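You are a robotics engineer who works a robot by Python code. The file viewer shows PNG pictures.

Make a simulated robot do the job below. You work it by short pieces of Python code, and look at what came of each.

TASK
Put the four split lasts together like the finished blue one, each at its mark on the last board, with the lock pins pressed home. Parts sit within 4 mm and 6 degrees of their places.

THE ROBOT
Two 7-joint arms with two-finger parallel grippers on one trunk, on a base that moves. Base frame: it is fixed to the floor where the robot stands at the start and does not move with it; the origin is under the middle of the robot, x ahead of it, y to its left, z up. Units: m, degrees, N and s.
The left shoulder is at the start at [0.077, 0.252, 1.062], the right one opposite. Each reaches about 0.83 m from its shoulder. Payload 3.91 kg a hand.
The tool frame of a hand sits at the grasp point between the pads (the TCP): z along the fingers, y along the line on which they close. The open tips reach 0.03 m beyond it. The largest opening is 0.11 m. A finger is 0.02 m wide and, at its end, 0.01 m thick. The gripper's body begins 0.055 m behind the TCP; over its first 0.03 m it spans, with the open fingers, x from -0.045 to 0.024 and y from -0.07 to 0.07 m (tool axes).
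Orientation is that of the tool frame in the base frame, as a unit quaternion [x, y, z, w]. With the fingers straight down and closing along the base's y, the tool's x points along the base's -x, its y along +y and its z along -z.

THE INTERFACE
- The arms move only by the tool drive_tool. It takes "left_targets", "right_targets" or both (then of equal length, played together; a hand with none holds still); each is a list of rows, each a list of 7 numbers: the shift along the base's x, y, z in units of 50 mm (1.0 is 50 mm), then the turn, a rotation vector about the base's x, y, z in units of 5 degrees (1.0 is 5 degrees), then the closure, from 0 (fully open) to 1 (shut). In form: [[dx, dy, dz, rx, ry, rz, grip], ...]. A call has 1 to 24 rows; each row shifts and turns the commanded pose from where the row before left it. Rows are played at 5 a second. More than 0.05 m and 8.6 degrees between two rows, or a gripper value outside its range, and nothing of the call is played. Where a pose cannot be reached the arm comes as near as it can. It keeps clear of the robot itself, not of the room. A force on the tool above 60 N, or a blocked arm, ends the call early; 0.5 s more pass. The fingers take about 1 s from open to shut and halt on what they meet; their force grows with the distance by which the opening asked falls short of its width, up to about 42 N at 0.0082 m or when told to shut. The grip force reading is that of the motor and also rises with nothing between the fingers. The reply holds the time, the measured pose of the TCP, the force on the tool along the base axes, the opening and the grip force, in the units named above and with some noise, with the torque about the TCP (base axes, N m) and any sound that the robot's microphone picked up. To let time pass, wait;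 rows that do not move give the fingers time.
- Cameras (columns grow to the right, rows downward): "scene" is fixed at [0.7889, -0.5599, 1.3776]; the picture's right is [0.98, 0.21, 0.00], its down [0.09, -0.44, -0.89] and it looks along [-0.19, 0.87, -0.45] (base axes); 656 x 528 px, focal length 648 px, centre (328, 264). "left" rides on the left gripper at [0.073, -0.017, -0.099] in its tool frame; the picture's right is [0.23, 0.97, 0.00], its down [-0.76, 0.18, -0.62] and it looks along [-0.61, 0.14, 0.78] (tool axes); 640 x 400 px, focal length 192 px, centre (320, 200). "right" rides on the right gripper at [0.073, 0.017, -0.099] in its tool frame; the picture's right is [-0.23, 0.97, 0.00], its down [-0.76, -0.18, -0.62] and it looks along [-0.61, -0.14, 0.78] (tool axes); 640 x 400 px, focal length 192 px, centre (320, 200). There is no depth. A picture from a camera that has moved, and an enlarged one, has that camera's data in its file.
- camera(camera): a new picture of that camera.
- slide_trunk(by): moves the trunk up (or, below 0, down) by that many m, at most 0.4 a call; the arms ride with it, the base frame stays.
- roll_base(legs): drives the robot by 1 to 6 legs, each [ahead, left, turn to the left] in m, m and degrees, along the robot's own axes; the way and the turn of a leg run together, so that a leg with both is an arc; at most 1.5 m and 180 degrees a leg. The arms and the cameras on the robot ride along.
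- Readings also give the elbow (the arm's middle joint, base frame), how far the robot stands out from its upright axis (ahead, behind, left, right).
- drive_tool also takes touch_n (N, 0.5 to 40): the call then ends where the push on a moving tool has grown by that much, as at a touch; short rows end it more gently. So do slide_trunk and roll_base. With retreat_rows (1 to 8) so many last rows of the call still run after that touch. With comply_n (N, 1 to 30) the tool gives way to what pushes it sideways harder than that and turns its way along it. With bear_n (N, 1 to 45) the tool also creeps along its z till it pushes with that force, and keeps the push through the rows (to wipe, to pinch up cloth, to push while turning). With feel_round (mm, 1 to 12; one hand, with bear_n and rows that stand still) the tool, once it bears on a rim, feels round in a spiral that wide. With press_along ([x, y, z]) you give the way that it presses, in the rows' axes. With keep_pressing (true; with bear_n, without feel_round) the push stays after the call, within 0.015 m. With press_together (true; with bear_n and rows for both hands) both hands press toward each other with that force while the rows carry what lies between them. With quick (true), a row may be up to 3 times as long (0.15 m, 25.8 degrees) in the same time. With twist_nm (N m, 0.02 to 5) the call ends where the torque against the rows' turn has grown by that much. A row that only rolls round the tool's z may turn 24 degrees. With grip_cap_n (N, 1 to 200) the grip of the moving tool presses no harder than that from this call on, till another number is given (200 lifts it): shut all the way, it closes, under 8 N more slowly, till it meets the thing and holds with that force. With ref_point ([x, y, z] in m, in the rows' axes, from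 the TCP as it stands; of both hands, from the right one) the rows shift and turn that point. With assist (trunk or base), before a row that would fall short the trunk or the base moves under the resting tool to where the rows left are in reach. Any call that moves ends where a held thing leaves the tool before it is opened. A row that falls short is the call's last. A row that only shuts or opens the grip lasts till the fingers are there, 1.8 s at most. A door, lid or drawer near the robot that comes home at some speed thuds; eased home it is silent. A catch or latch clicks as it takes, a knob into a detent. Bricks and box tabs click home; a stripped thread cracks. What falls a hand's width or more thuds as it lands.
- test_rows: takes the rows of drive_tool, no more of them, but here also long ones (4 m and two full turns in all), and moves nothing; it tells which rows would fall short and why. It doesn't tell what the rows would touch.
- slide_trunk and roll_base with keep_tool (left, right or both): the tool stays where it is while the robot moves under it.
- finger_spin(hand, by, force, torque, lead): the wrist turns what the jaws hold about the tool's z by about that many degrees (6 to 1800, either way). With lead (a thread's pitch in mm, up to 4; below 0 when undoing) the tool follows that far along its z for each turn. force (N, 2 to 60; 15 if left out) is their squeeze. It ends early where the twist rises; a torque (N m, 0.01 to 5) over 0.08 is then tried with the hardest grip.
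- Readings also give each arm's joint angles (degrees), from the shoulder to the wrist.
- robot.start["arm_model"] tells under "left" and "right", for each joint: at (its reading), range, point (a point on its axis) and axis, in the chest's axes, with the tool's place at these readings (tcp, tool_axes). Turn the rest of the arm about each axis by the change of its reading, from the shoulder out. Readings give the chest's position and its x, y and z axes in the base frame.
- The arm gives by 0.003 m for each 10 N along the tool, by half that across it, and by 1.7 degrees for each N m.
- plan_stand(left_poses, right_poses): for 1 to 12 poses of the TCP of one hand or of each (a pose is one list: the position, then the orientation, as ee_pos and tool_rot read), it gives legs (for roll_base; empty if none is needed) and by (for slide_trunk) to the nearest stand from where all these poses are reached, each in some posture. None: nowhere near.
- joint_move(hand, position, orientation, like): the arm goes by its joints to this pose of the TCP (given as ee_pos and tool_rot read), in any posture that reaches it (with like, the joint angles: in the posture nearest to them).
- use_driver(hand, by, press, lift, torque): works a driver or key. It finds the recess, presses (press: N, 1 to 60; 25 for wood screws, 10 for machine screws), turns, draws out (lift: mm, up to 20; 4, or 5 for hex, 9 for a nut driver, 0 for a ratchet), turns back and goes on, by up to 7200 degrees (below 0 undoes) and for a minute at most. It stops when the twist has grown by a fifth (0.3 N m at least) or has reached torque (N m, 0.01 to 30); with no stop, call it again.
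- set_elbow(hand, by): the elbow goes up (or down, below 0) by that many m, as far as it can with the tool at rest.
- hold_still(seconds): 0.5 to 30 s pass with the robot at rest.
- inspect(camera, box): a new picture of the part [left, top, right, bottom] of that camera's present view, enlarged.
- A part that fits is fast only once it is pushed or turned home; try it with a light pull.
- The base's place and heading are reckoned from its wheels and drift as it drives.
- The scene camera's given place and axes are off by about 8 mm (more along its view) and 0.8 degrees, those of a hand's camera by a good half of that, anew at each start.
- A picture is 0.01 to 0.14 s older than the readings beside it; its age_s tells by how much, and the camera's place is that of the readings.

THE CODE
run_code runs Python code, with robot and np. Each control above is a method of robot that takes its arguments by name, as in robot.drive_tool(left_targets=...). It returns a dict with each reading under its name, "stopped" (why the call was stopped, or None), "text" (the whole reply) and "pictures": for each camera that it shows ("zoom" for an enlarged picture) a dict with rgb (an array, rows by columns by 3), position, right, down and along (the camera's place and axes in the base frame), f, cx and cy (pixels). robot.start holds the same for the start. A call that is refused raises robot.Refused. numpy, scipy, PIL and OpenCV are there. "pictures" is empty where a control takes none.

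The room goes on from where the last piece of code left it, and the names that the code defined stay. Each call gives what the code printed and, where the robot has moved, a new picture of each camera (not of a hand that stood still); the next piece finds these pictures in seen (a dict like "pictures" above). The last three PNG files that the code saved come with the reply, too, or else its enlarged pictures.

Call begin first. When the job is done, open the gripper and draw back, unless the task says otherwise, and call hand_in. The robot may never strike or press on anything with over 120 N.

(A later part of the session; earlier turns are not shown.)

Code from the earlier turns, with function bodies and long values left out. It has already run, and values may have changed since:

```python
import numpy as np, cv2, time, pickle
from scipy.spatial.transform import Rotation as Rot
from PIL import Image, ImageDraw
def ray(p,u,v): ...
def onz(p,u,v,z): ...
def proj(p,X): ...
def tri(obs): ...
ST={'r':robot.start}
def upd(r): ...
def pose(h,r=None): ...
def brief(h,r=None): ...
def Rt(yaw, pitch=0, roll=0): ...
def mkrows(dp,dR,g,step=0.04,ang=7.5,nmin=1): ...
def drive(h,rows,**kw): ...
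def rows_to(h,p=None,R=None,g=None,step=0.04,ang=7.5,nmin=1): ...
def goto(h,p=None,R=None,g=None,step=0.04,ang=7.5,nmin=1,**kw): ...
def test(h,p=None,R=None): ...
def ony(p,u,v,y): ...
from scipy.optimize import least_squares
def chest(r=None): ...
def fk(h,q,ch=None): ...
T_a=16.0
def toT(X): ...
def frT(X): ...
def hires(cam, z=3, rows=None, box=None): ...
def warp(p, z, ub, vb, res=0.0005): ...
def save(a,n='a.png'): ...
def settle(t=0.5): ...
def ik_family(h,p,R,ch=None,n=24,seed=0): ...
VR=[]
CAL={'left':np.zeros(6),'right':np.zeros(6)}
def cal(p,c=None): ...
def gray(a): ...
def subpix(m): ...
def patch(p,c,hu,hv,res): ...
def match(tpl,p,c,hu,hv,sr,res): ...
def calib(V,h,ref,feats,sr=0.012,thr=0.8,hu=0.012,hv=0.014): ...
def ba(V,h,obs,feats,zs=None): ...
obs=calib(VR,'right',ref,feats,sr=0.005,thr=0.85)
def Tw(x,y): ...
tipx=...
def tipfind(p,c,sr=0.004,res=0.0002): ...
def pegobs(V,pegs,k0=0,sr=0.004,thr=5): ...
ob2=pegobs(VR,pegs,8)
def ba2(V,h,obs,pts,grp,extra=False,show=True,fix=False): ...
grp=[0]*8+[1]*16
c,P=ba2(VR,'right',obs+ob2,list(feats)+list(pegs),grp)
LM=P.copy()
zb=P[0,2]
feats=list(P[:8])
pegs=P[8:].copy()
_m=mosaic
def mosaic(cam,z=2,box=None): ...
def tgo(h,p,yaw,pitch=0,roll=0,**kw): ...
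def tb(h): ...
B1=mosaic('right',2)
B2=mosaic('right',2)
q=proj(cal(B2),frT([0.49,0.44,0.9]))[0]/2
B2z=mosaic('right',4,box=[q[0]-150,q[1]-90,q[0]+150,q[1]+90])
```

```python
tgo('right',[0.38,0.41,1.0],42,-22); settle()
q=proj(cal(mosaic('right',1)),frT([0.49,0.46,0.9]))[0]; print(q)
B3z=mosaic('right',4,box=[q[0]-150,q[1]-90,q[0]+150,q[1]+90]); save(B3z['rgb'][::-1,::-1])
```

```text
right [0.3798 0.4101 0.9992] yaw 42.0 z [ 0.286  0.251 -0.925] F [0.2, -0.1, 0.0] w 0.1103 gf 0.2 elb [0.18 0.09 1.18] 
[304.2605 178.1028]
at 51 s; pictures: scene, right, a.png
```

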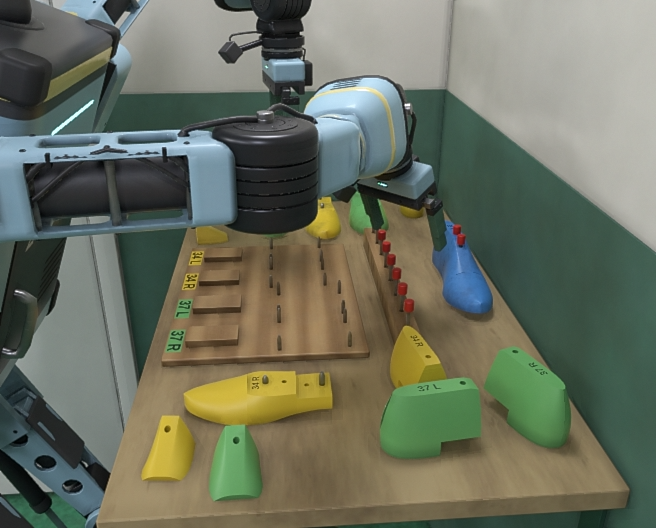

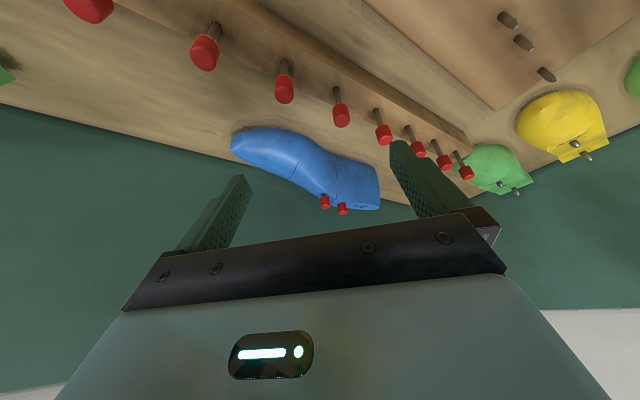

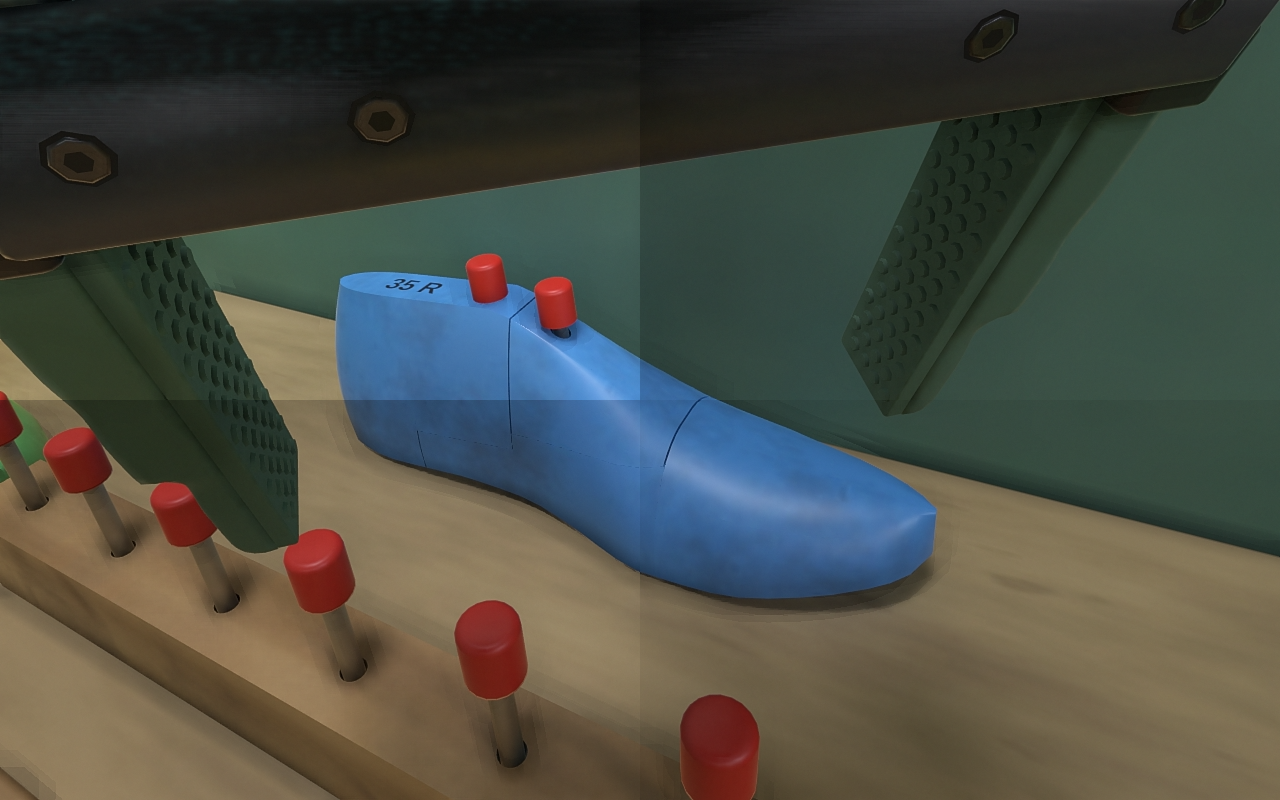

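```python
def fl(p,x,y): return (cal(p),p['rgb'].shape[1]-x,p['rgb'].shape[0]-y)
def triT(obs):
    X,e=tri(obs); return toT(X),(e*1000).round(1)
for n,a,b in [('pinH',(424,289),(484,262)),('pinW',(497,302),(553,285)),('toe',(850,446),(934,513)),('splittop',(458,342),(510,318)),('wfront',(623,452),(664,467)),('junc',(474,460),(512,448)),('tailtop',(374,460),(418,431)),('tailbot',(386,492),(426,467))]:
    print(n,triT([fl(B2z,*a),fl(B3z,*b)]))
# rack pins from B1,B2
def redblobs(p):
    a=p['rgb'].astype(int); m=((a[...,0]>70)&(a[...,0]>2.3*a[...,1])&(a[...,0]>2.3*a[...,2])).astype('u1')
    n,l,st,ce=cv2.connectedComponentsWithStats(m); return [(ce[i]+0.5,st[i]) for i in range(1,n) if st[i,4]>40]
for p in (B1,B2): print([b[0].round(0) for b in sorted(redblobs(p),key=lambda b:b[0][0])])
b1=sorted(redblobs(B1),key=lambda b:b[0][0]); b2=[b for b in sorted(redblobs(B2),key=lambda b:b[0][0]) if b[0][1]<300]
for a,b in zip(b1,b2): print(triT([(cal(B1),*a[0]),(cal(B2),*b[0])]))
print('rack top hole',triT([fl(B2z,545,765),fl(B3z,511,755)]),triT([fl(B2z,373,730),fl(B3z,353,668)]))
```

```text
pinH (array([0.4977, 0.5283, 0.9397]), array([0.4, 0.4]))
pinW (array([0.499 , 0.4982, 0.9351]), array([0.5, 0.5]))
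toe (array([0.501 , 0.3595, 0.8777]), array([0., 0.]))
splittop (array([0.4845, 0.5095, 0.9258]), array([0., 0.]))
wfront (array([0.4814, 0.4465, 0.8801]), array([0., 0.]))
junc (array([0.4773, 0.5112, 0.8691]), array([0.1, 0.1]))
tailtop (array([0.4727, 0.5568, 0.866 ]), array([0.1, 0.1]))
tailbot (array([0.4729, 0.5568, 0.846 ]), array([0.1, 0.1]))
[array([606., 256.]), array([697., 253.]), array([789., 250.]), array([882., 246.]), array([976., 243.]), array([1072.,  239.]), array([1169.,  236.]), array([1261.,  233.])]
[array([348., 103.]), array([486., 128.]), array([605., 149.]), array([711., 168.]), array([722., 351.]), array([759., 358.]), array([805., 185.]), array([888., 200.]), array([963., 213.]), array([1030.,  225.])]
(array([0.3685, 0.2842, 0.9277]), array([0.1, 0.1]))
(array([0.3671, 0.3342, 0.9284]), array([0.2, 0.2]))
(array([0.3651, 0.3834, 0.9306]), array([0.3, 0.3]))
(array([0.3634, 0.4318, 0.9319]), array([0.5, 0.5]))
(array([0.3618, 0.4797, 0.9329]), array([0.7, 0.7]))
(array([0.3602, 0.5268, 0.9341]), array([1., 1.]))
(array([0.3591, 0.5744, 0.9344]), array([1.2, 1.2]))
(array([0.3602, 0.629 , 0.9287]), array([0.5, 0.5]))
rack top hole (array([0.37  , 0.437 , 0.8789]), array([0.2, 0.2])) (array([0.3673, 0.4867, 0.8834]), array([0.1, 0.1]))
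at 51 s; pictures: none, as the robot has not moved
```

```python
tgo('right',[0.30,0.30,1.05],10,0)
SV={}
tgo('right',[0.24,0.17,1.0],-5,15); settle(); SV['a']=mosaic('right',4,box=[160,0,480,200])
tgo('right',[0.18,0.17,0.98],80,0); settle(); SV['b']=mosaic('right',4,box=[160,0,480,200])
save(SV['a']['rgb'],'a.png'); save(SV['b']['rgb'],'b.png')
```

```text
right [0.3004 0.3006 1.0506] yaw 9.9 z [-0.004  0.    -1.   ] F [0.4, 0.3, -0.1] w 0.1103 gf 0.1 elb [0.19 0.01 1.22] 
right [0.2408 0.1695 0.9994] yaw -4.9 z [-0.252  0.022 -0.967] F [-0.4, 0.2, -0.2] w 0.1103 gf 0.1 elb [ 0.15 -0.11  1.18] 
right [0.1789 0.1711 0.98  ] yaw 80.2 z [-0.003 -0.002 -1.   ] F [-0.2, -0.6, -0.3] w 0.1103 gf 0.0 elb [ 0.14 -0.13  1.17]
at 58 s; pictures: scene, right, a.png, b.png
```

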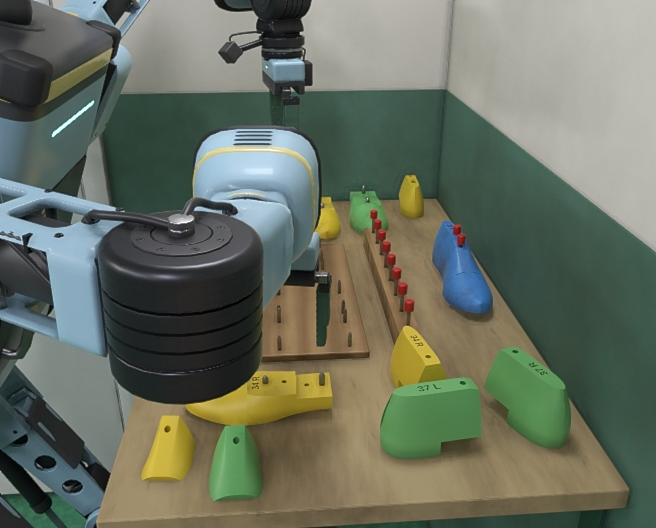

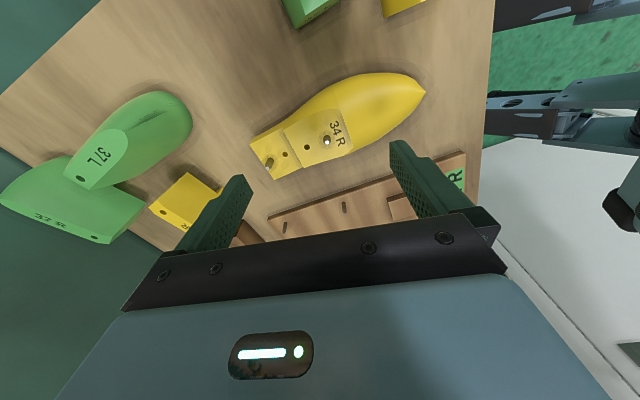

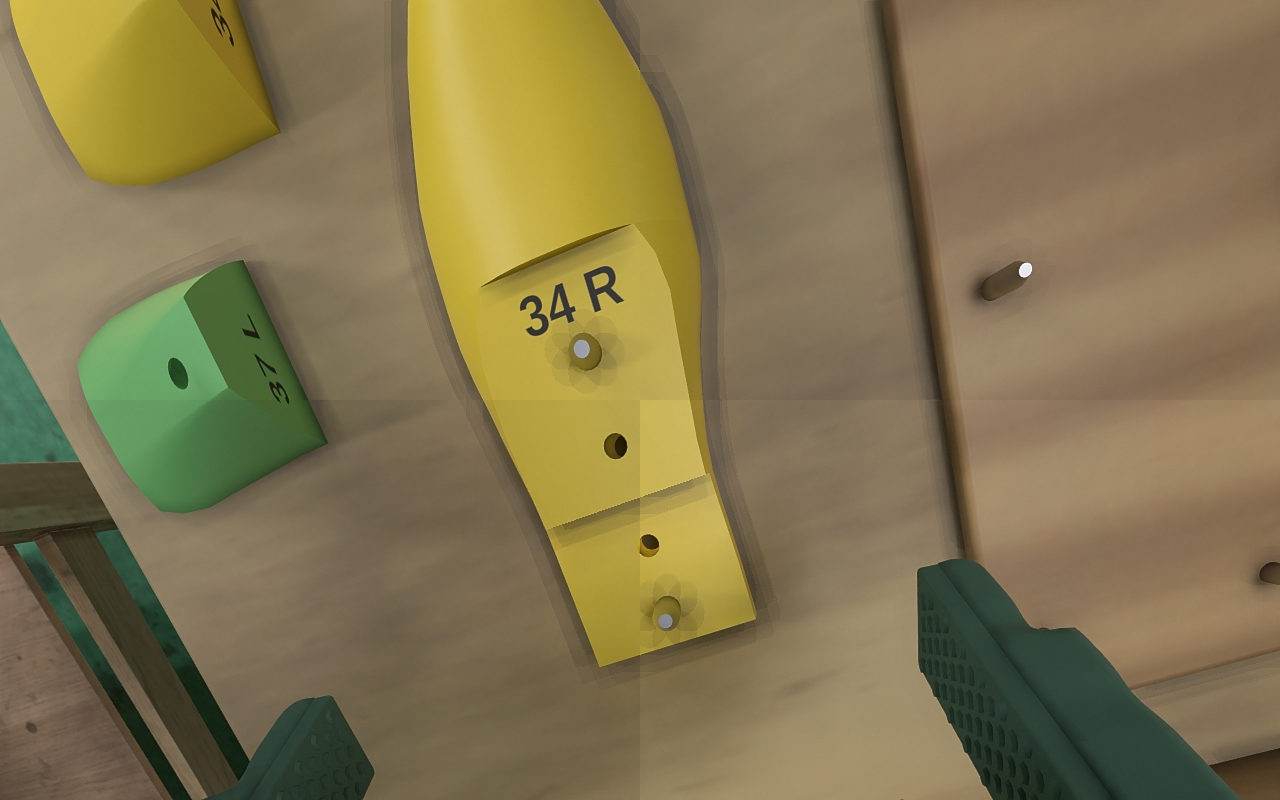

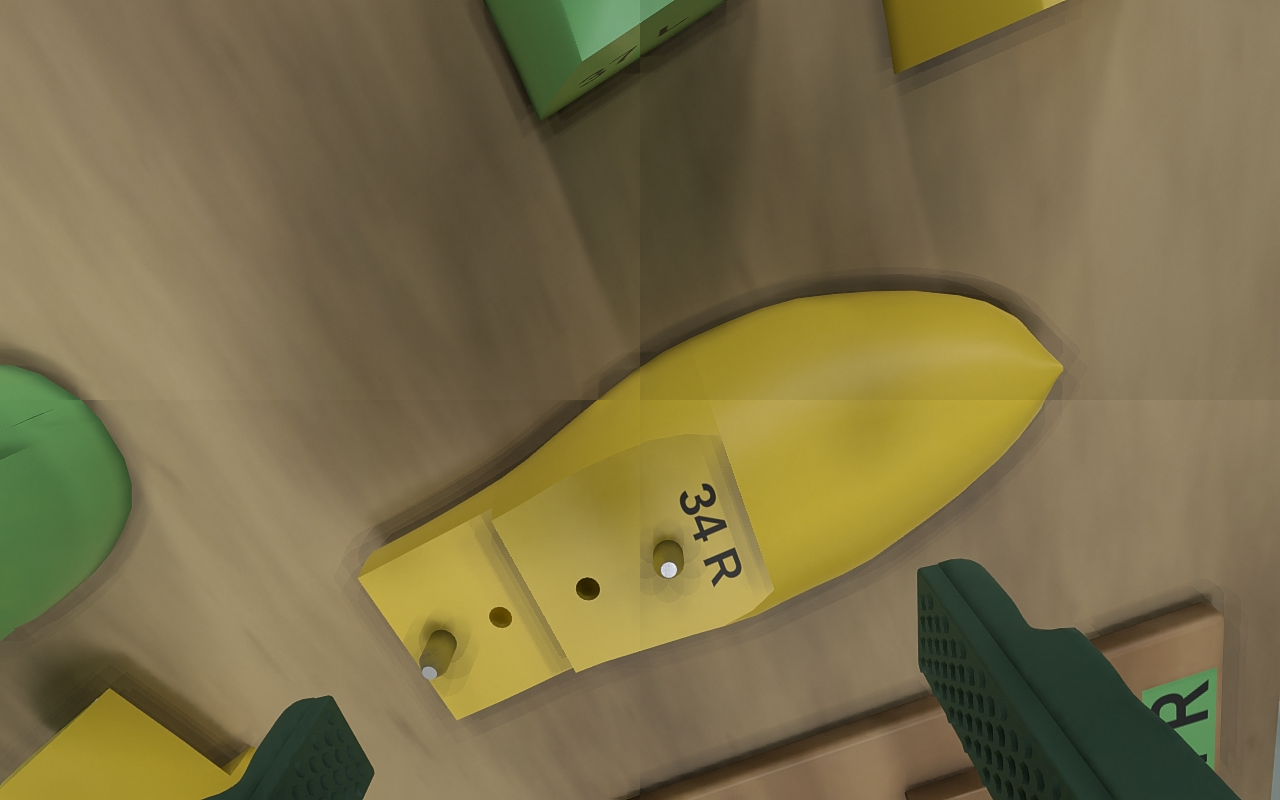

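```python
def ob(p,x,y): return (cal(p),x,y)
A,B=SV['a'],SV['b']; F={}
for n,a,b in [('dS_tip',(581.5,349),(668.7,569.7)),('dS_base',(585.5,351.5),(668,555)),('holeW',(615.5,446),(588,588.5)),('holeH',(649,545),(500.5,617.3)),('dL_tip',(665,621.5),(429.5,672.8)),('dL_base',(666.5,610),(442,643)),
  ('tail_R',(599,666),(360,578)),('tail_L',(755,620),(458,719)),('step_R',(549,529),(493,521)),('step_L',(706,475),(576,671)),('front_R',(481,287),(717,436)),('front_L',(635,224),(773,592))]:
    F[n]=triT([ob(A,*a),ob(B,*b)]); print(n,F[n])
print('toe',triT([ob(B,1062,368),ob(VR[8],385,80)]))
for n,a,b in [('w37L back R',(327,443),(541,119)),('w37L top',(228,390),(582,60))]: print(n,triT([ob(A,*a),ob(B,*b)]))
print('w34',triT([ob(A,279,132),ob(B,895,72)]))
```

```text
dS_tip (array([0.1691, 0.1743, 0.8962]), array([0.2, 0.2]))
dS_base (array([0.1689, 0.1742, 0.8871]), array([0.4, 0.4]))
holeW (array([0.1921, 0.1748, 0.8862]), array([0.3, 0.3]))
holeH (array([0.2199, 0.1755, 0.8798]), array([0.4, 0.4]))
dL_tip (array([0.2389, 0.1756, 0.8982]), array([0.2, 0.2]))
dL_base (array([0.2389, 0.1754, 0.8813]), array([0.2, 0.2]))
tail_R (array([0.2497, 0.1504, 0.8804]), array([0.1, 0.1]))
tail_L (array([0.2493, 0.2002, 0.8797]), array([0.1, 0.1]))
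step_R (array([0.207 , 0.1498, 0.8847]), array([0.3, 0.3]))
step_L (array([0.2061, 0.1964, 0.8854]), array([0.2, 0.2]))
front_R (array([0.1475, 0.1528, 0.8851]), array([0.9, 0.9]))
front_L (array([0.1469, 0.1944, 0.8867]), array([0.3, 0.3]))
toe (array([0.0688, 0.1732, 0.8736]), array([1.1, 1.1]))
w37L back R (array([0.1632, 0.0836, 0.8514]), array([0.3, 0.3]))
w37L top (array([0.1499, 0.083 , 0.8957]), array([0., 0.]))
w34 (array([0.0886, 0.1064, 0.8512]), array([0.3, 0.3]))
at 58 s; pictures: none, as the robot has not moved
```

```python
def grid(w,ub,vb,res,st=0.01,lab=0.02):
    w=w.copy(); im=Image.fromarray(w); d=ImageDraw.Draw(im,'RGBA')
    for u in np.arange(np.ceil(ub[0]/st)*st,ub[1],st):
        y=(ub[1]-u)/res-0.5; d.line([(0,y),(w.shape[1],y)],fill=(255,255,255,50))
        if abs(u/lab-round(u/lab))<1e-3: d.text((2,y-10),'%.0f'%(u*1000),fill=(255,255,255,255))
    for v in np.arange(np.ceil(vb[0]/st)*st,vb[1],st):
        x=(vb[1]-v)/res-0.5; d.line([(x,0),(x,w.shape[0])],fill=(255,255,255,50))
        if abs(v/lab-round(v/lab))<1e-3: d.text((x+2,2),'%.0f'%(v*1000),fill=(255,255,255,255))
    return np.array(im)
def gw(p,z,ub,vb,res=0.0004,**k): return grid(warp(cal(p),z,ub,vb,res),ub,vb,res,**k)
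ims=[gw(VR[n],zb+0.014,[0.02,0.14],[0.28,0.64],0.0003) for n in (8,4,5)]
save(np.vstack(ims),'a.png')
ims=[gw(p,0.863,[0.05,0.26],[0.12,0.23],0.0003) for p in (A,B,VR[8])]
save(np.hstack(ims),'b.png')
```

```text
at 58 s; pictures: a.png, b.png
```

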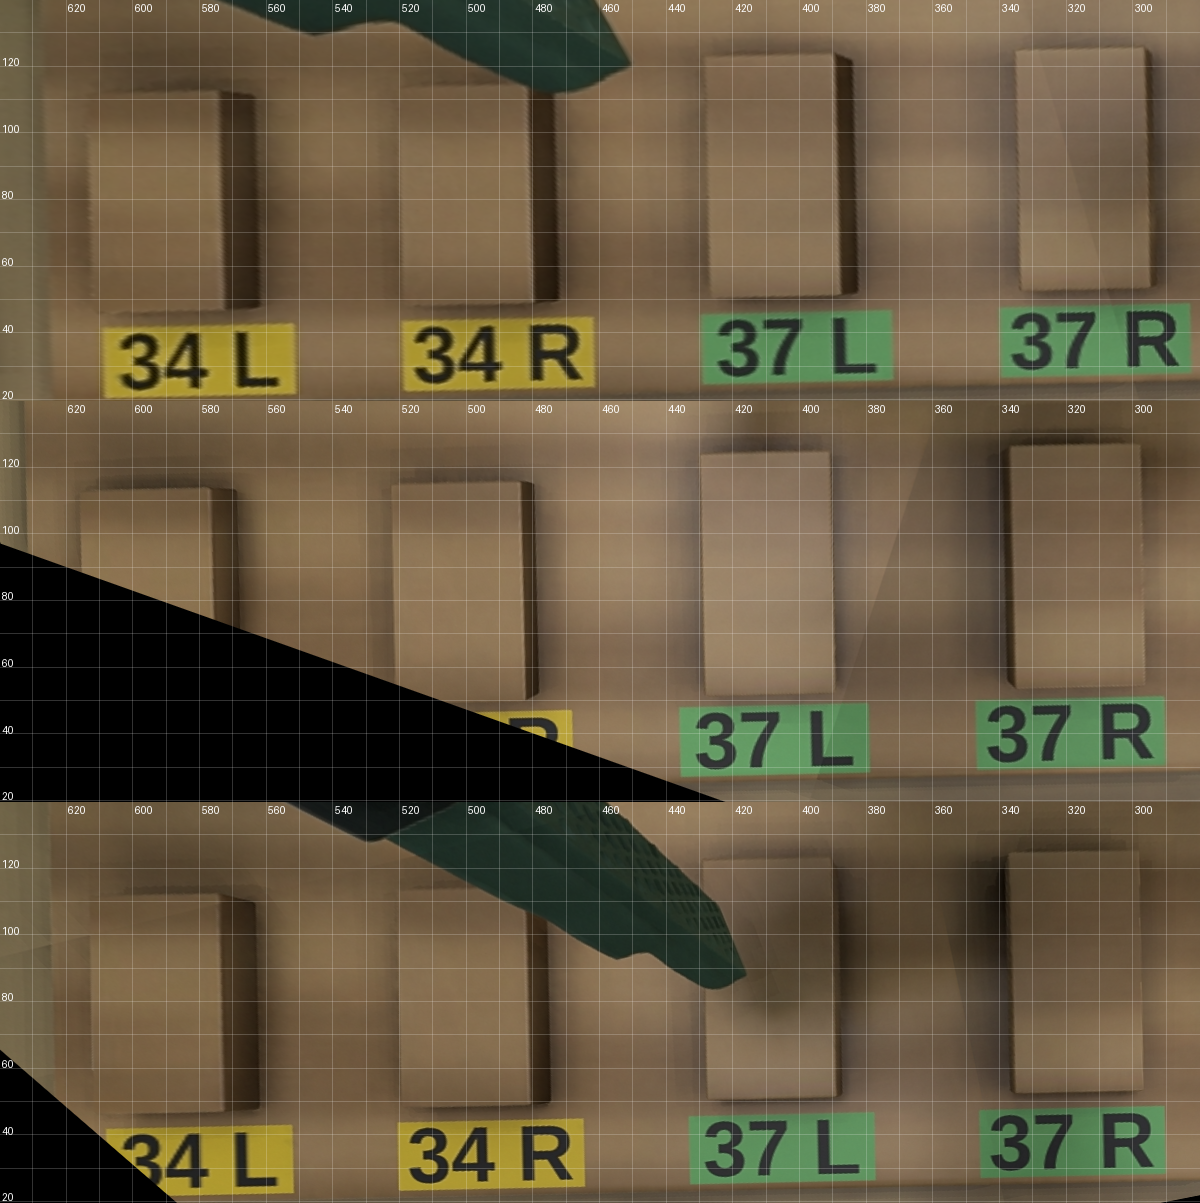

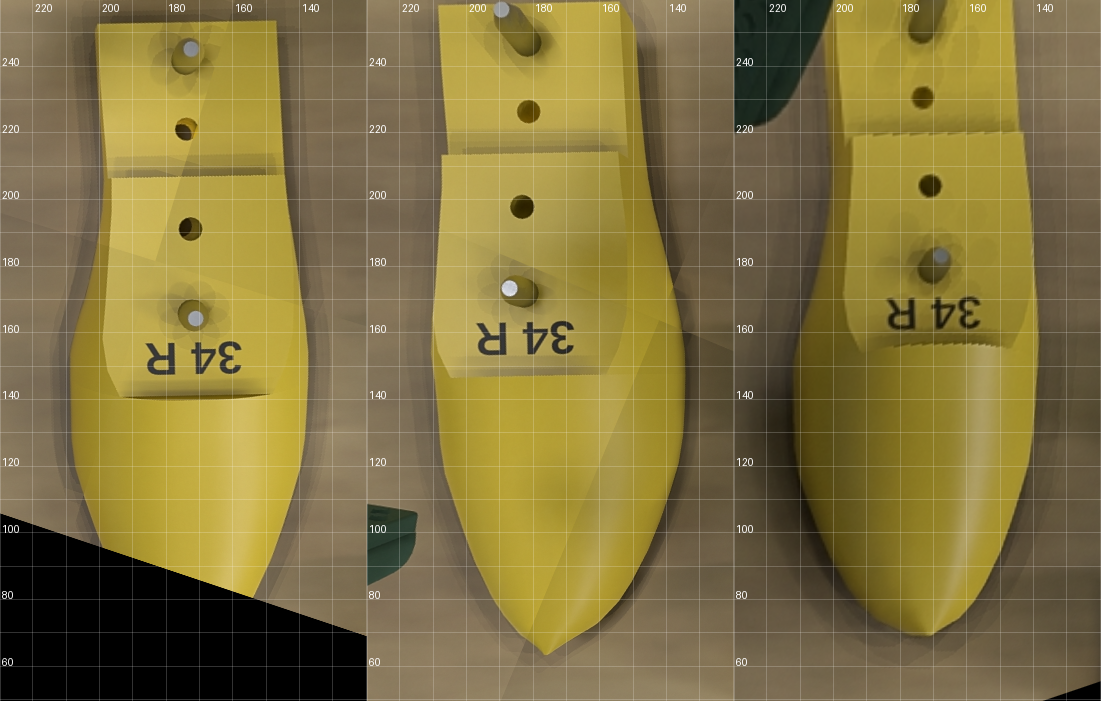

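```python
def woodmask(rgb):
    a=cv2.GaussianBlur(rgb,(0,0),0.7).astype('f')+1
    return (a[...,0]>a[...,1]*1.03)&(a[...,2]>0.40*a[...,1])&(a[...,2]<0.95*a[...,1])&(a[...,0]<1.6*a[...,1])
def hull(views,ub,vb,zs,res=0.0004):
    out=[]
    ms=[dict(cal(v),rgb=(woodmask(v['rgb'])*255).astype('u1')) for v in views]
    for z in zs:
        out.append(np.max([warp(m,z,ub,vb,res) for m in ms],0)<128)
    return np.array(out)
ub,vb=[0.06,0.26],[0.125,0.225]; zs=np.arange(0.851,0.897,0.002)
H=hull([A,B,VR[8],VR[0],VR[1],VR[3]],ub,vb,zs)
us=np.arange(ub[1],ub[0],-0.0004)-0.0002; vs=np.arange(vb[1],vb[0],-0.0004)-0.0002
save(np.hstack([H[i]*255 for i in (1,4,7,10,13)]).astype('u1'))
for s in np.arange(0.0,0.18,0.01):
    i=np.argmin(abs(us-(0.2495-s))); sl=H[:,i,:]
    cen=0.1756-(s-0.0106)*0.02
    row=[]
    for k in (2,5,8,11):
        w=vs[sl[k]]; w=w[abs(w-cen)<0.042]
        row.append('%5.1f %5.1f'%((cen-w.min())*1000,(w.max()-cen)*1000) if len(w) else '    -     -')
    print('%3.0f'%(s*1000),' | '.join(row))
```

```text
0  23.4 -20.6 |  25.4 -23.8 |  26.2 -23.0 |  25.0 -24.2
 10  24.8 -20.8 |  26.0 -22.0 |  26.8 -23.6 |  25.2   3.2
 20  25.4 -21.4 |  26.2 -22.6 |  27.4 -23.8 |  25.4 -25.0
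 30     -     - |     -     - |  28.0 -25.2 |  26.0 -25.6
 40     -     - |     -     - |     -     - |     -     -
 50     -     - |     -     - |     -     - |     -     -
 60  24.2 -22.2 |     -     - |     -     - |     -     -
 70     -     - |     -     - |     -     - |     -     -
 80     -     - |     -     - |     -     - |     -     -
 90     -     - |     -     - |     -     - |     -     -
100     -     - | -33.8  34.6 | -31.0  33.4 | -28.2  30.6
110   5.6  34.8 |  33.6  34.4 |  31.2  32.8 |  27.2  30.0
120   2.6  34.6 |   2.6  34.6 |  -2.2  32.2 |  -6.2  29.0
130   5.6  34.0 |   2.4  33.6 |  -3.2  30.8 |  -8.0  27.6
140   5.8  31.4 |   1.0  30.6 |  23.4  27.8 |  -7.8  25.0
150   5.2  28.4 |   1.2  27.2 |  20.0  24.8 |  -7.6  21.6
160   4.2  24.2 |   1.8  24.2 |  16.6  21.0 |  -8.2  17.4
170   2.0  17.2 |   1.6  18.8 |  -3.2  15.2 |  -8.8  12.0
at 58 s; pictures: a.png
```

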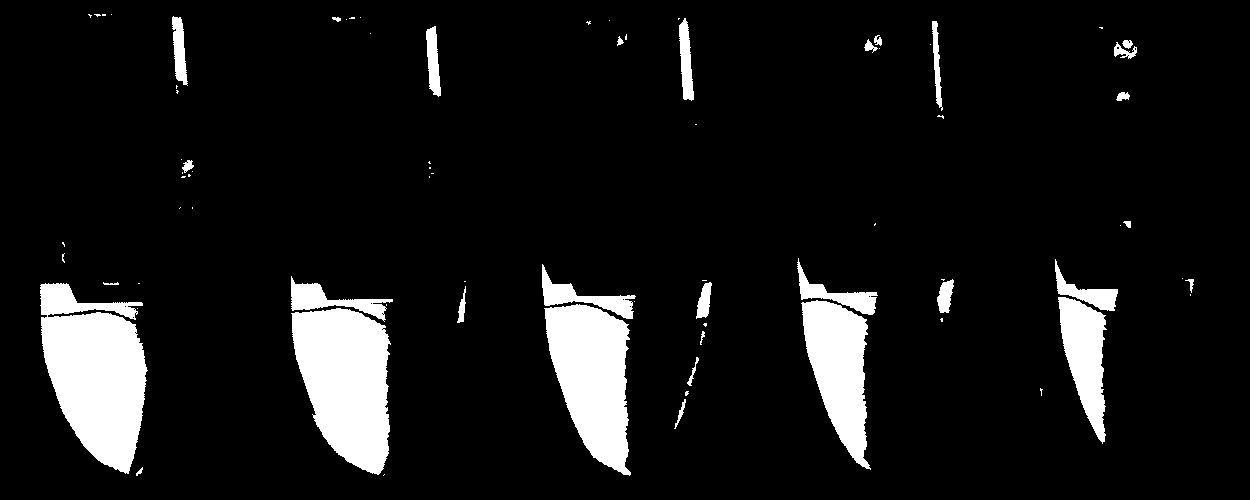

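```python
from scipy import ndimage as ndi
def ymask(rgb):
    a=cv2.GaussianBlur(rgb,(0,0),0.7).astype('f')+1
    m=(a[...,0]>a[...,1]*0.98)&(a[...,2]<0.56*a[...,1])&(a[...,0]<1.33*a[...,1])
    return ndi.binary_fill_holes(ndi.binary_closing(ndi.binary_opening(m,iterations=1),iterations=4))
def gmask(rgb):
    a=cv2.GaussianBlur(rgb,(0,0),0.7).astype('f')+1
    m=(a[...,1]>a[...,0]*1.15)&(a[...,1]>1.25*a[...,2])
    return ndi.binary_fill_holes(ndi.binary_closing(ndi.binary_opening(m,iterations=1),iterations=4))
_wm=woodmask
def woodmask(rgb): return _wm(rgb)&~ymask(rgb)
H=hull([A,B,VR[8],VR[0],VR[1],VR[3]],ub,vb,zs)
save(np.hstack([H[i]*255 for i in (1,4,7,10,13)]).astype('u1'))
for s in np.arange(0.0,0.18,0.01):
    i=np.argmin(abs(us-(0.2495-s))); sl=H[:,i,:]
    cen=0.1756-(s-0.0106)*0.02
    row=[]
    for k in (2,5,8,11):
        w=vs[sl[k]]; w=w[abs(w-cen)<0.042]
        row.append('%5.1f %5.1f'%((cen-w.min())*1000,(w.max()-cen)*1000) if len(w) else '    -     -')
    print('%3.0f'%(s*1000),' | '.join(row))
print([toT(cal(v)['position']) for v in (A,B,VR[8],VR[0],VR[1],VR[3])])
```

```text
0  25.0  25.0 |  25.8  25.8 |  26.6  25.4 |  26.2  25.0
 10  25.6  25.2 |  26.8  25.6 |  28.0  25.6 |  26.4  25.2
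 20  26.2  24.6 |  27.4  24.6 |  28.2  25.0 |  26.6  24.6
 30  26.8  24.4 |  28.0  24.0 |  29.2  24.4 |  27.2  24.0
 40  27.8  23.8 |  29.0  23.8 |  29.8  23.8 |  24.6  23.4
 50  29.6  24.4 |  30.4  24.0 |  30.4  24.0 |  29.2  24.0
 60  32.2  25.4 |  32.6  25.4 |  31.4  25.4 |  30.2  25.4
 70  34.4  27.6 |  34.0  27.6 |  32.8  27.6 |  30.8  27.6
 80  36.2  30.6 |  35.4  30.2 |  33.8  30.2 |  31.8  29.8
 90  37.6  33.6 |  36.4  33.6 |  34.4  33.6 |  32.0  31.2
100  37.8  35.4 |  35.8  35.0 |  33.8  34.2 |  30.6  31.0
110  36.8  35.6 |  35.2  34.8 |  32.8  33.2 |  28.8  30.4
120  36.2  35.4 |  34.2  35.0 |  31.0  32.6 |  25.8  29.8
130  34.0  34.4 |  32.0  34.0 |  28.8  31.2 |  23.2  28.4
140  30.6  32.2 |  29.0  31.0 |  25.4  28.6 |  19.4  25.4
150  27.2  28.8 |  25.6  28.0 |  22.0  25.6 |  16.8  22.4
160  22.6  25.4 |  21.4  25.0 |  19.0  21.8 |  13.0  18.2
170  16.8  18.4 |  15.2  19.6 |  13.6  16.4 |   6.8  12.8
[array([0.1984, 0.1958, 1.1142]), array([0.146 , 0.1025, 1.0808]), array([0.0698, 0.2403, 1.1517]), array([0.1574, 0.3201, 1.1449]), array([0.1619, 0.3283, 1.0994]), array([0.2049, 0.3692, 1.1179])]
at 58 s; pictures: a.png
```

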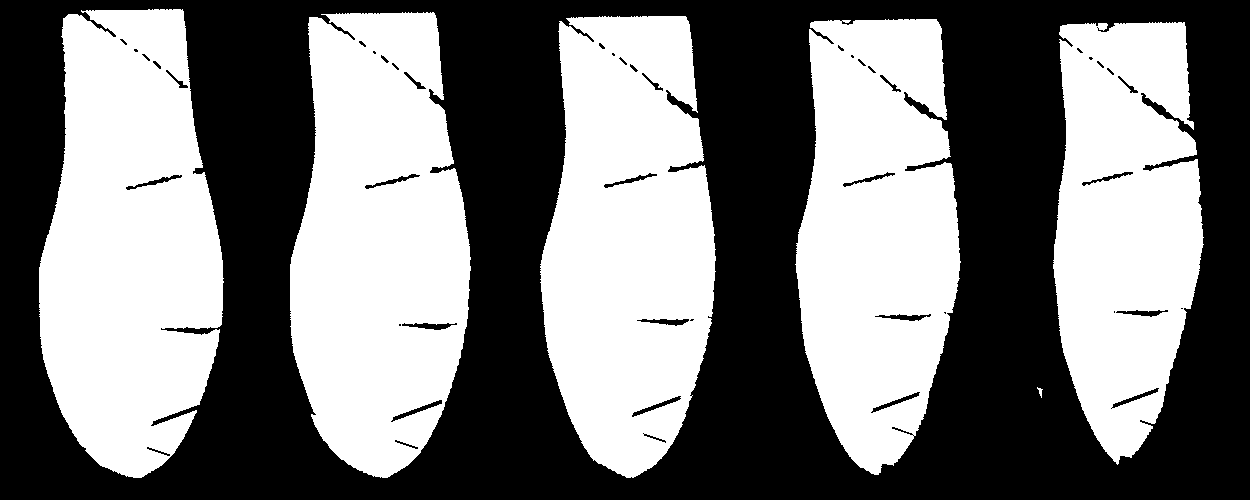

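```python
tgo('right',[0.25,0.17,1.04],10,0)
tgo('right',[0.38,0.19,1.03],-20,-10); settle(); SV['c']=mosaic('right',3,box=[110,0,530,260])
print(SV['c']['rgb'].shape)
tgo('right',[0.38,0.12,1.04],30,-5); settle(); SV['d']=mosaic('right',4,box=[160,0,480,200])
save(SV['c']['rgb'],'a.png'); save(SV['d']['rgb'],'b.png')
```

```text
right [0.2508 0.1687 1.0407] yaw 10.0 z [ 0.004 -0.002 -1.   ] F [0.2, 0.2, -0.8] w 0.1103 gf 0.1 elb [ 0.15 -0.12  1.2 ] 
right [0.3782 0.1896 1.0296] yaw -19.8 z [ 0.157 -0.059 -0.986] F [-0.1, 0.3, -0.1] w 0.1103 gf 0.1 elb [ 0.18 -0.05  1.2 ] 
(800, 1280, 3)
right [0.3812 0.1198 1.0405] yaw 29.9 z [ 0.079  0.044 -0.996] F [-0.4, -1.0, -0.6] w 0.1103 gf 0.0 elb [ 0.15 -0.11  1.2 ]
at 64 s; pictures: scene, right, a.png, b.png
```

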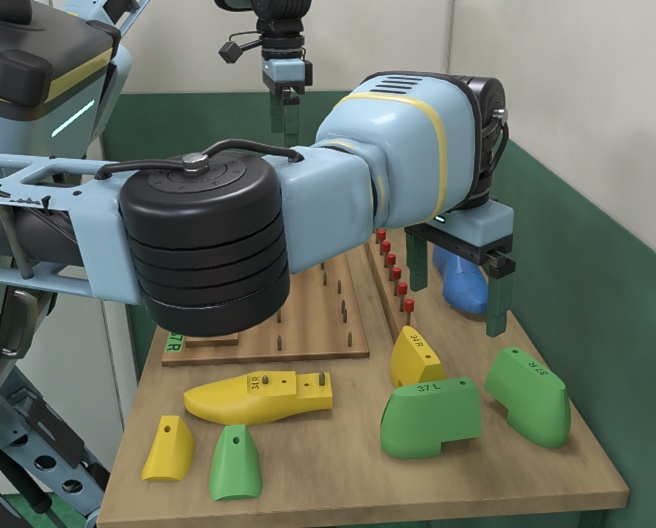

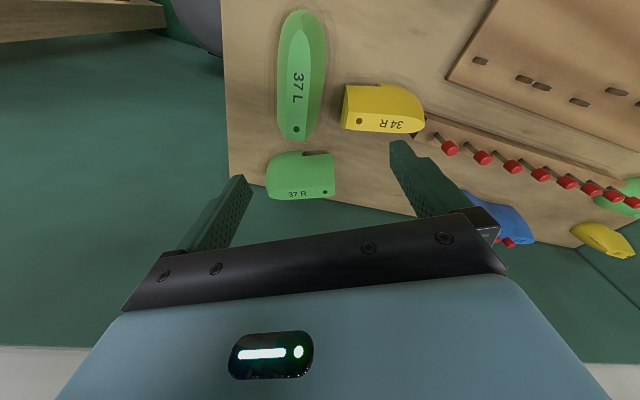

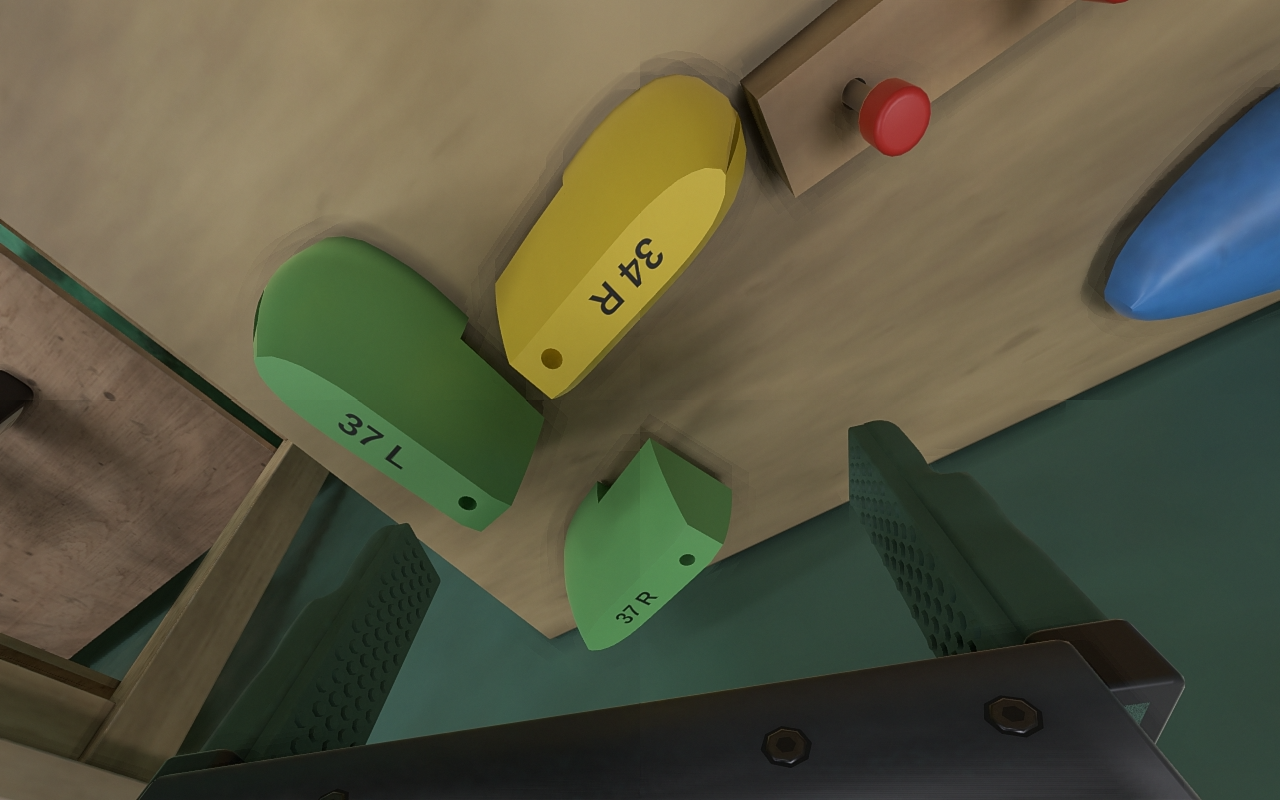

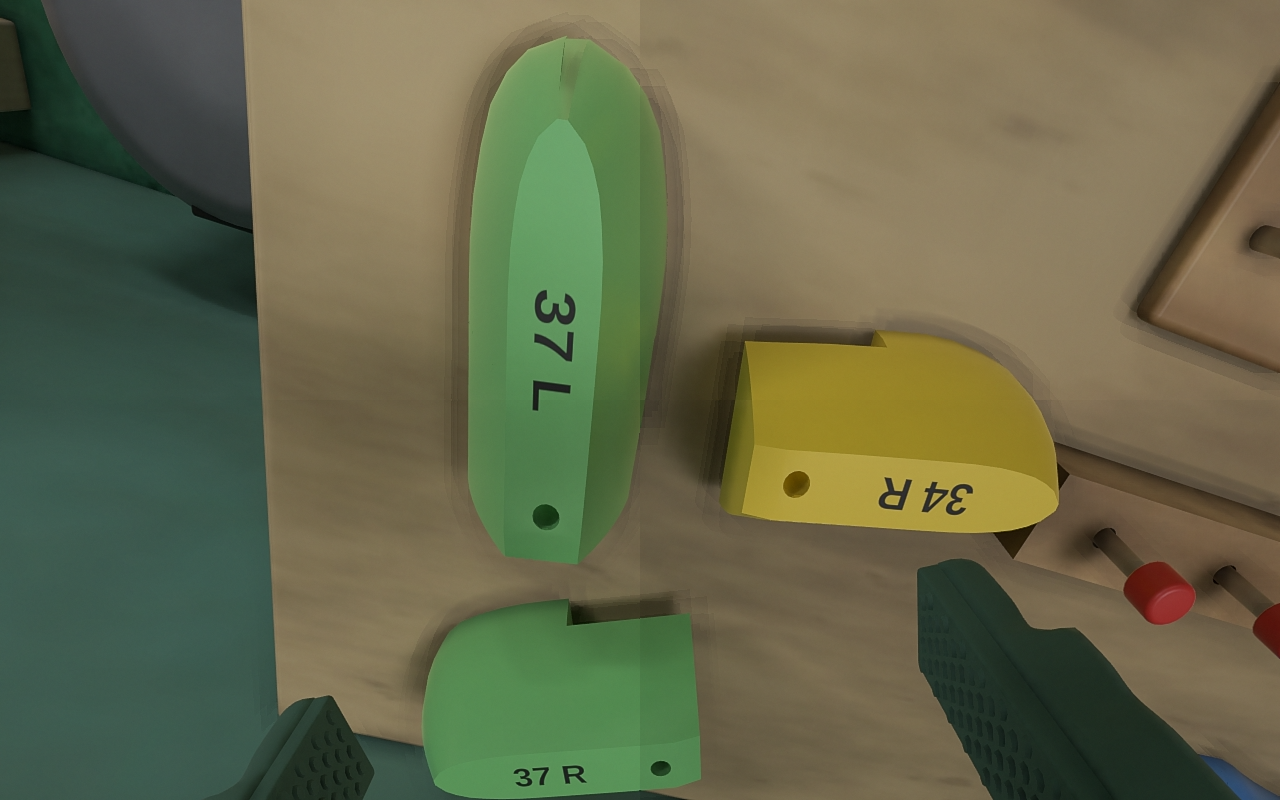

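```python
C,D=SV['c'],SV['d']
for n,a,b in [('34R hole',(551.5,358),(796,484)),('34R topfrontL',(509,362),(754,444)),('34R topfrontR',(553,399),(743,515)),('34R topback',(724,172),(1058,497)),('34R ovh corner',(496,283),(745,341)),('34R step top',(563,184),(871,346)),
 ('37L hole',(467,503),(545.5,516.5)),('37L tfL',(511,505),(578,563)),('37L tfR',(481,531),(505,555)),('37L topback',(257,357),(562,119)),
 ('37R hole',(686.5,559.5),(660.5,768)),('37R ovh',(651,438),(690,615)),('37R steptop',(601,503),(567,626)),('37R stepbot',(599,482),(569,599)),('37R tf1',(688,524),(698,736)),('37R tf2',(723,544),(701,779)),('37R topback',(590,650),(437,787)),('rack corner',(795,196),(1016,556))]:
    F[n]=triT([ob(C,*a),ob(D,*b)]); print(n,F[n])
save(np.hstack([gw(p,0.866,[0.32,0.52],[0.04,0.28],0.0004) for p in (C,D)]),'a.png')
```

```text
34R hole (array([0.3723, 0.1678, 0.9146]), array([0.2, 0.2]))
34R topfrontL (array([0.3664, 0.1528, 0.9114]), array([0.4, 0.4]))
34R topfrontR (array([0.3859, 0.1574, 0.9124]), array([0.2, 0.2]))
34R topback (array([0.3555, 0.2437, 0.9123]), array([1.3, 1.3]))
34R ovh corner (array([0.353 , 0.1499, 0.8635]), array([0.2, 0.2]))
34R step top (array([0.3434, 0.1914, 0.8536]), array([0.9, 0.9]))
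37L hole (array([0.399 , 0.1016, 0.9224]), array([0., 0.]))
37L tfL (array([0.4118, 0.114 , 0.919 ]), array([0., 0.]))
37L tfR (array([0.4158, 0.0927, 0.9188]), array([0., 0.]))
37L topback (array([0.3156, 0.0868, 0.9207]), array([0.2, 0.2]))
37R hole (array([0.48  , 0.1625, 0.9224]), array([0.1, 0.1]))
37R ovh (array([0.4473, 0.1657, 0.866 ]), array([0.1, 0.1]))
37R steptop (array([0.4677, 0.1206, 0.8643]), array([0.2, 0.2]))
37R stepbot (array([0.466 , 0.12  , 0.8466]), array([0.3, 0.3]))
37R tf1 (array([0.465 , 0.1721, 0.9178]), array([0.2, 0.2]))
37R tf2 (array([0.4839, 0.1802, 0.9188]), array([0.1, 0.1]))
37R topback (array([0.5101, 0.0851, 0.925 ]), array([0.6, 0.6]))
rack corner (array([0.3828, 0.2614, 0.8847]), array([0.3, 0.3]))
at 64 s; pictures: a.png
```

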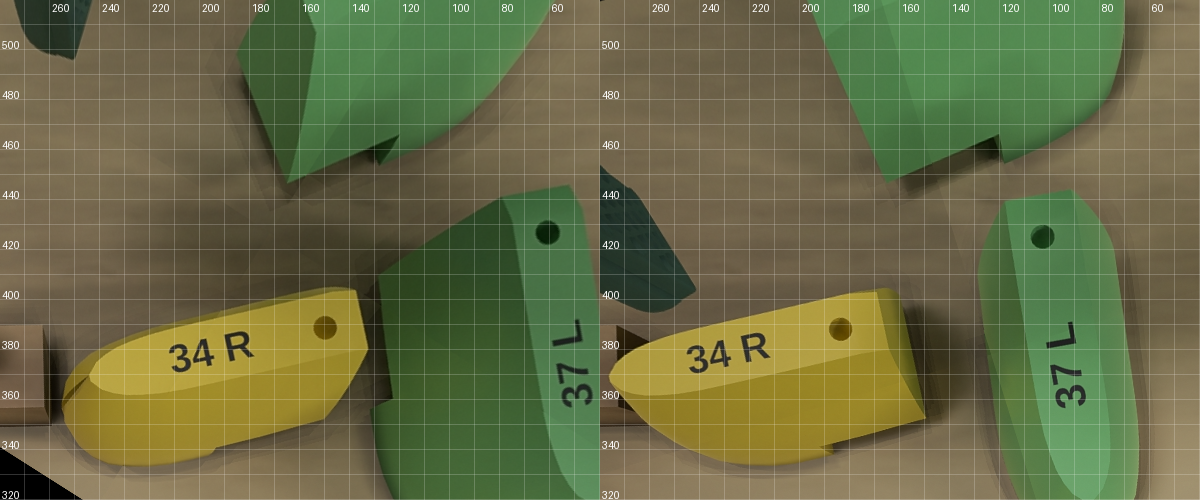

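```python
tgo('right',[0.15,0.05,1.08],0,0)
r=upd(robot.roll_base(legs=[[0,-0.105,0]])); print(toT(list(r['robot x, y, heading'][:2])+[0]),r['robot x, y, heading'],r['stopped']); tb('left'); tb('right')
print(test('left',frT([0.15,0.50,1.0]),Rt(16,10)))
```

```text
right [0.1496 0.0504 1.0788] yaw -0.1 z [-0.002  0.002 -1.   ] F [-0.5, -0.4, -0.3] w 0.1103 gf 0.0 elb [ 0.04 -0.23  1.22] 
[-0.1954  0.1893  0.    ] [0.2149, -0.0155, 15.8] None
left [0.2016 0.4397 1.1203] yaw 10.5 z [-0.006  0.01  -1.   ] F [-0.1, 0.4, -0.3] w 0.1102 gf 0.0 elb [0.   0.66 1.4 ] 
right [ 0.1511 -0.0567  1.0785] yaw -0.3 z [-0.006  0.003 -1.   ] F [0.3, -0.4, 0.0] w 0.1103 gf 0.0 elb [ 0.04 -0.34  1.22] 
every row is in reach
at 68 s; pictures: scene, right, left
```

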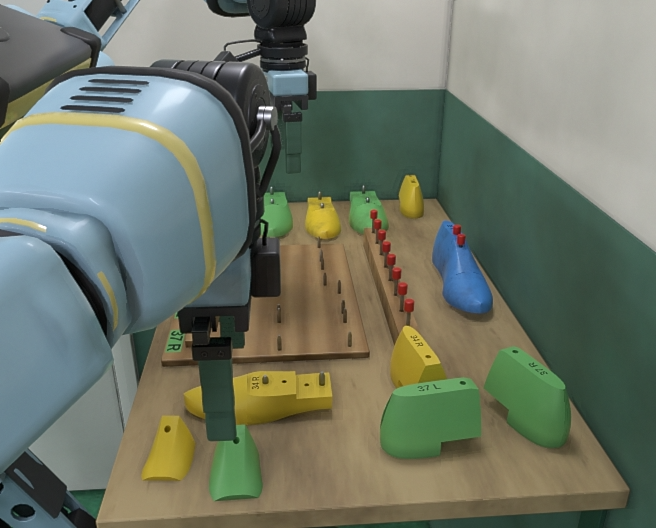

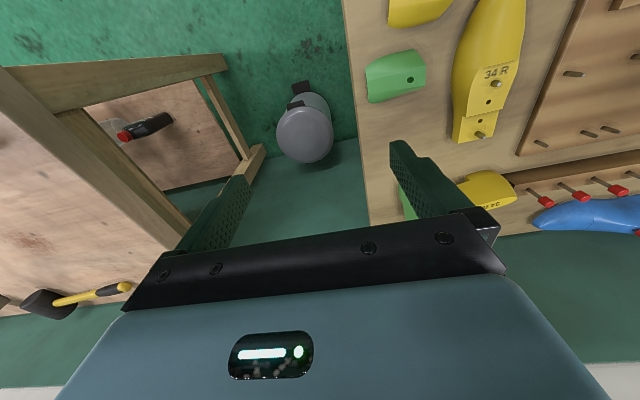

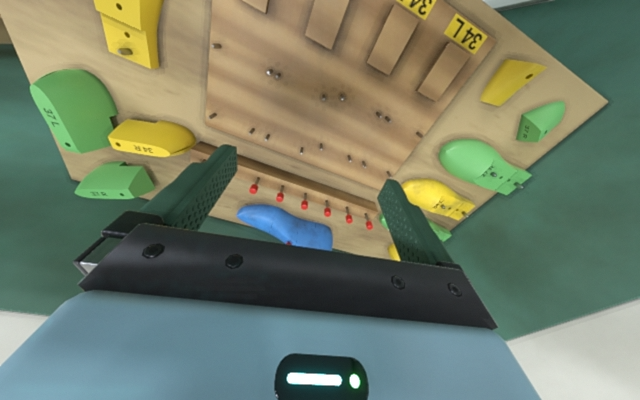

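```python
# re-align frame with board
LMw=frT(LM); piv=frT([0.15,0.45,0]); T_a=17.2; T_O=piv-Rot.from_euler('z',T_a,degrees=True).apply([0.15,0.45,0])
LM=toT(LMw); print(LM)
feats=list(LM[:8]); pegs=LM[8:].copy()
TF0={'O':T_O.copy(),'a':T_a}
for p in VR+list(SV.values())+[B1,B2,B2z,B3z]: p['T']=TF0
TF={'O':T_O.copy(),'a':T_a}
_cal=cal
def cal(p,c=None):
    q=_cal(p,c)
    t=p.get('T')
    if t is None or t is TF: return q
    q=dict(q); Rr=Rot.from_euler('z',T_a-t['a'],degrees=True)
    q['position']=Rr.apply(q['position']-t['O'])+T_O
    for k in ('right','down','along'): q[k]=Rr.apply(q[k])
    q['T']=None
    return q
def mosaic(cam,z=2,box=None):
    p=_m(cam,z,box)
    if cam!='scene': p['q']=ST['r'][cam+'_joint angles']; p['T']=TF
    return p
TPL=[patch(cal(VR[8]),c,0.012,0.014,0.00025) for c in feats]
VL=[]
for p,y,pt,ro in [([0.15,0.50,1.02],0,10,0),([0.13,0.52,0.96],-35,10,0),([0.13,0.55,1.0],-80,5,0),([0.14,0.5,1.04],-45,0,-15),([0.20,0.45,1.0],20,22,0),([0.16,0.40,0.97],-15,15,0),([0.12,0.45,1.0],45,10,0),([0.24,0.55,1.0],-60,15,0)]:
    if tgo('left',p,y,pt,ro): settle(); VL.append(mosaic('left',2))
ims=[warp(cal(v),zb,[-0.02,0.34],[0.22,0.68],0.0012) for v in VL]
while len(ims)<8: ims.append(ims[0]*0)
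save(np.vstack([np.hstack(ims[i:i+4]) for i in (0,4)]))
```

```text
[[0.0372 0.6121 0.8623]
 [0.0371 0.5878 0.8623]
 [0.0358 0.5173 0.8623]
 [0.0355 0.4921 0.8623]
 [0.0345 0.4239 0.8623]
 [0.0341 0.3986 0.8623]
 [0.0332 0.3298 0.8623]
 [0.0328 0.3044 0.8623]
 [0.1833 0.2827 0.885 ]
 [0.1834 0.3586 0.885 ]
 [0.283  0.2847 0.885 ]
 [0.2832 0.3509 0.885 ]
 [0.1834 0.3711 0.885 ]
 [0.1832 0.4473 0.885 ]
 [0.2832 0.3788 0.885 ]
 [0.2834 0.4456 0.885 ]
 [0.1707 0.4741 0.885 ]
 [0.1712 0.544  0.885 ]
 [0.2614 0.4762 0.885 ]
 [0.2618 0.5371 0.885 ]
 [0.1711 0.563  0.885 ]
 [0.1709 0.6333 0.885 ]
 [0.2619 0.5702 0.885 ]
 [0.2623 0.6313 0.885 ]]
left [0.1499 0.4993 1.0196] yaw -0.1 z [-0.176 -0.003 -0.984] F [0.2, -0.2, -0.2] w 0.1102 gf 0.0 elb [-0.    0.71  1.34] 
left [0.1293 0.5221 0.9595] yaw -35.0 z [-0.148  0.097 -0.984] F [1.0, 0.4, 0.3] w 0.1102 gf 0.1 elb [0.   0.72 1.31] 
left [0.1302 0.5488 0.9996] yaw -80.0 z [-0.009  0.085 -0.996] F [-0.3, -0.2, -0.1] w 0.1102 gf 0.0 elb [-0.06  0.76  1.28] 
left [0.1411 0.5014 1.0404] yaw -44.9 z [-0.18  -0.188 -0.966] F [0.5, -0.1, -0.3] w 0.1102 gf 0.0 elb [-0.04  0.74  1.31] 
left [0.199  0.4504 0.9985] yaw 20.5 z [-0.355 -0.132 -0.925] F [0.1, -0.5, 1.1] w 0.1102 gf 0.1 elb [0.07 0.66 1.32] 
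left [0.1609 0.3992 0.97  ] yaw -15.5 z [-0.247  0.068 -0.967] F [-0.3, -0.1, 0.0] w 0.1102 gf 0.1 elb [0.1  0.64 1.29] 
left [0.1193 0.4506 1.0014] yaw 45.0 z [-0.119 -0.118 -0.986] F [0.5, 0.5, 0.2] w 0.1102 gf 0.0 elb [0.   0.73 1.29] 
left [0.2407 0.5495 1.0004] yaw -60.2 z [-0.129  0.226 -0.966] F [-0.7, 0.6, 0.2] w 0.1102 gf 0.1 elb [0.05 0.7  1.29]
at 87 s; pictures: scene, left, a.png
```

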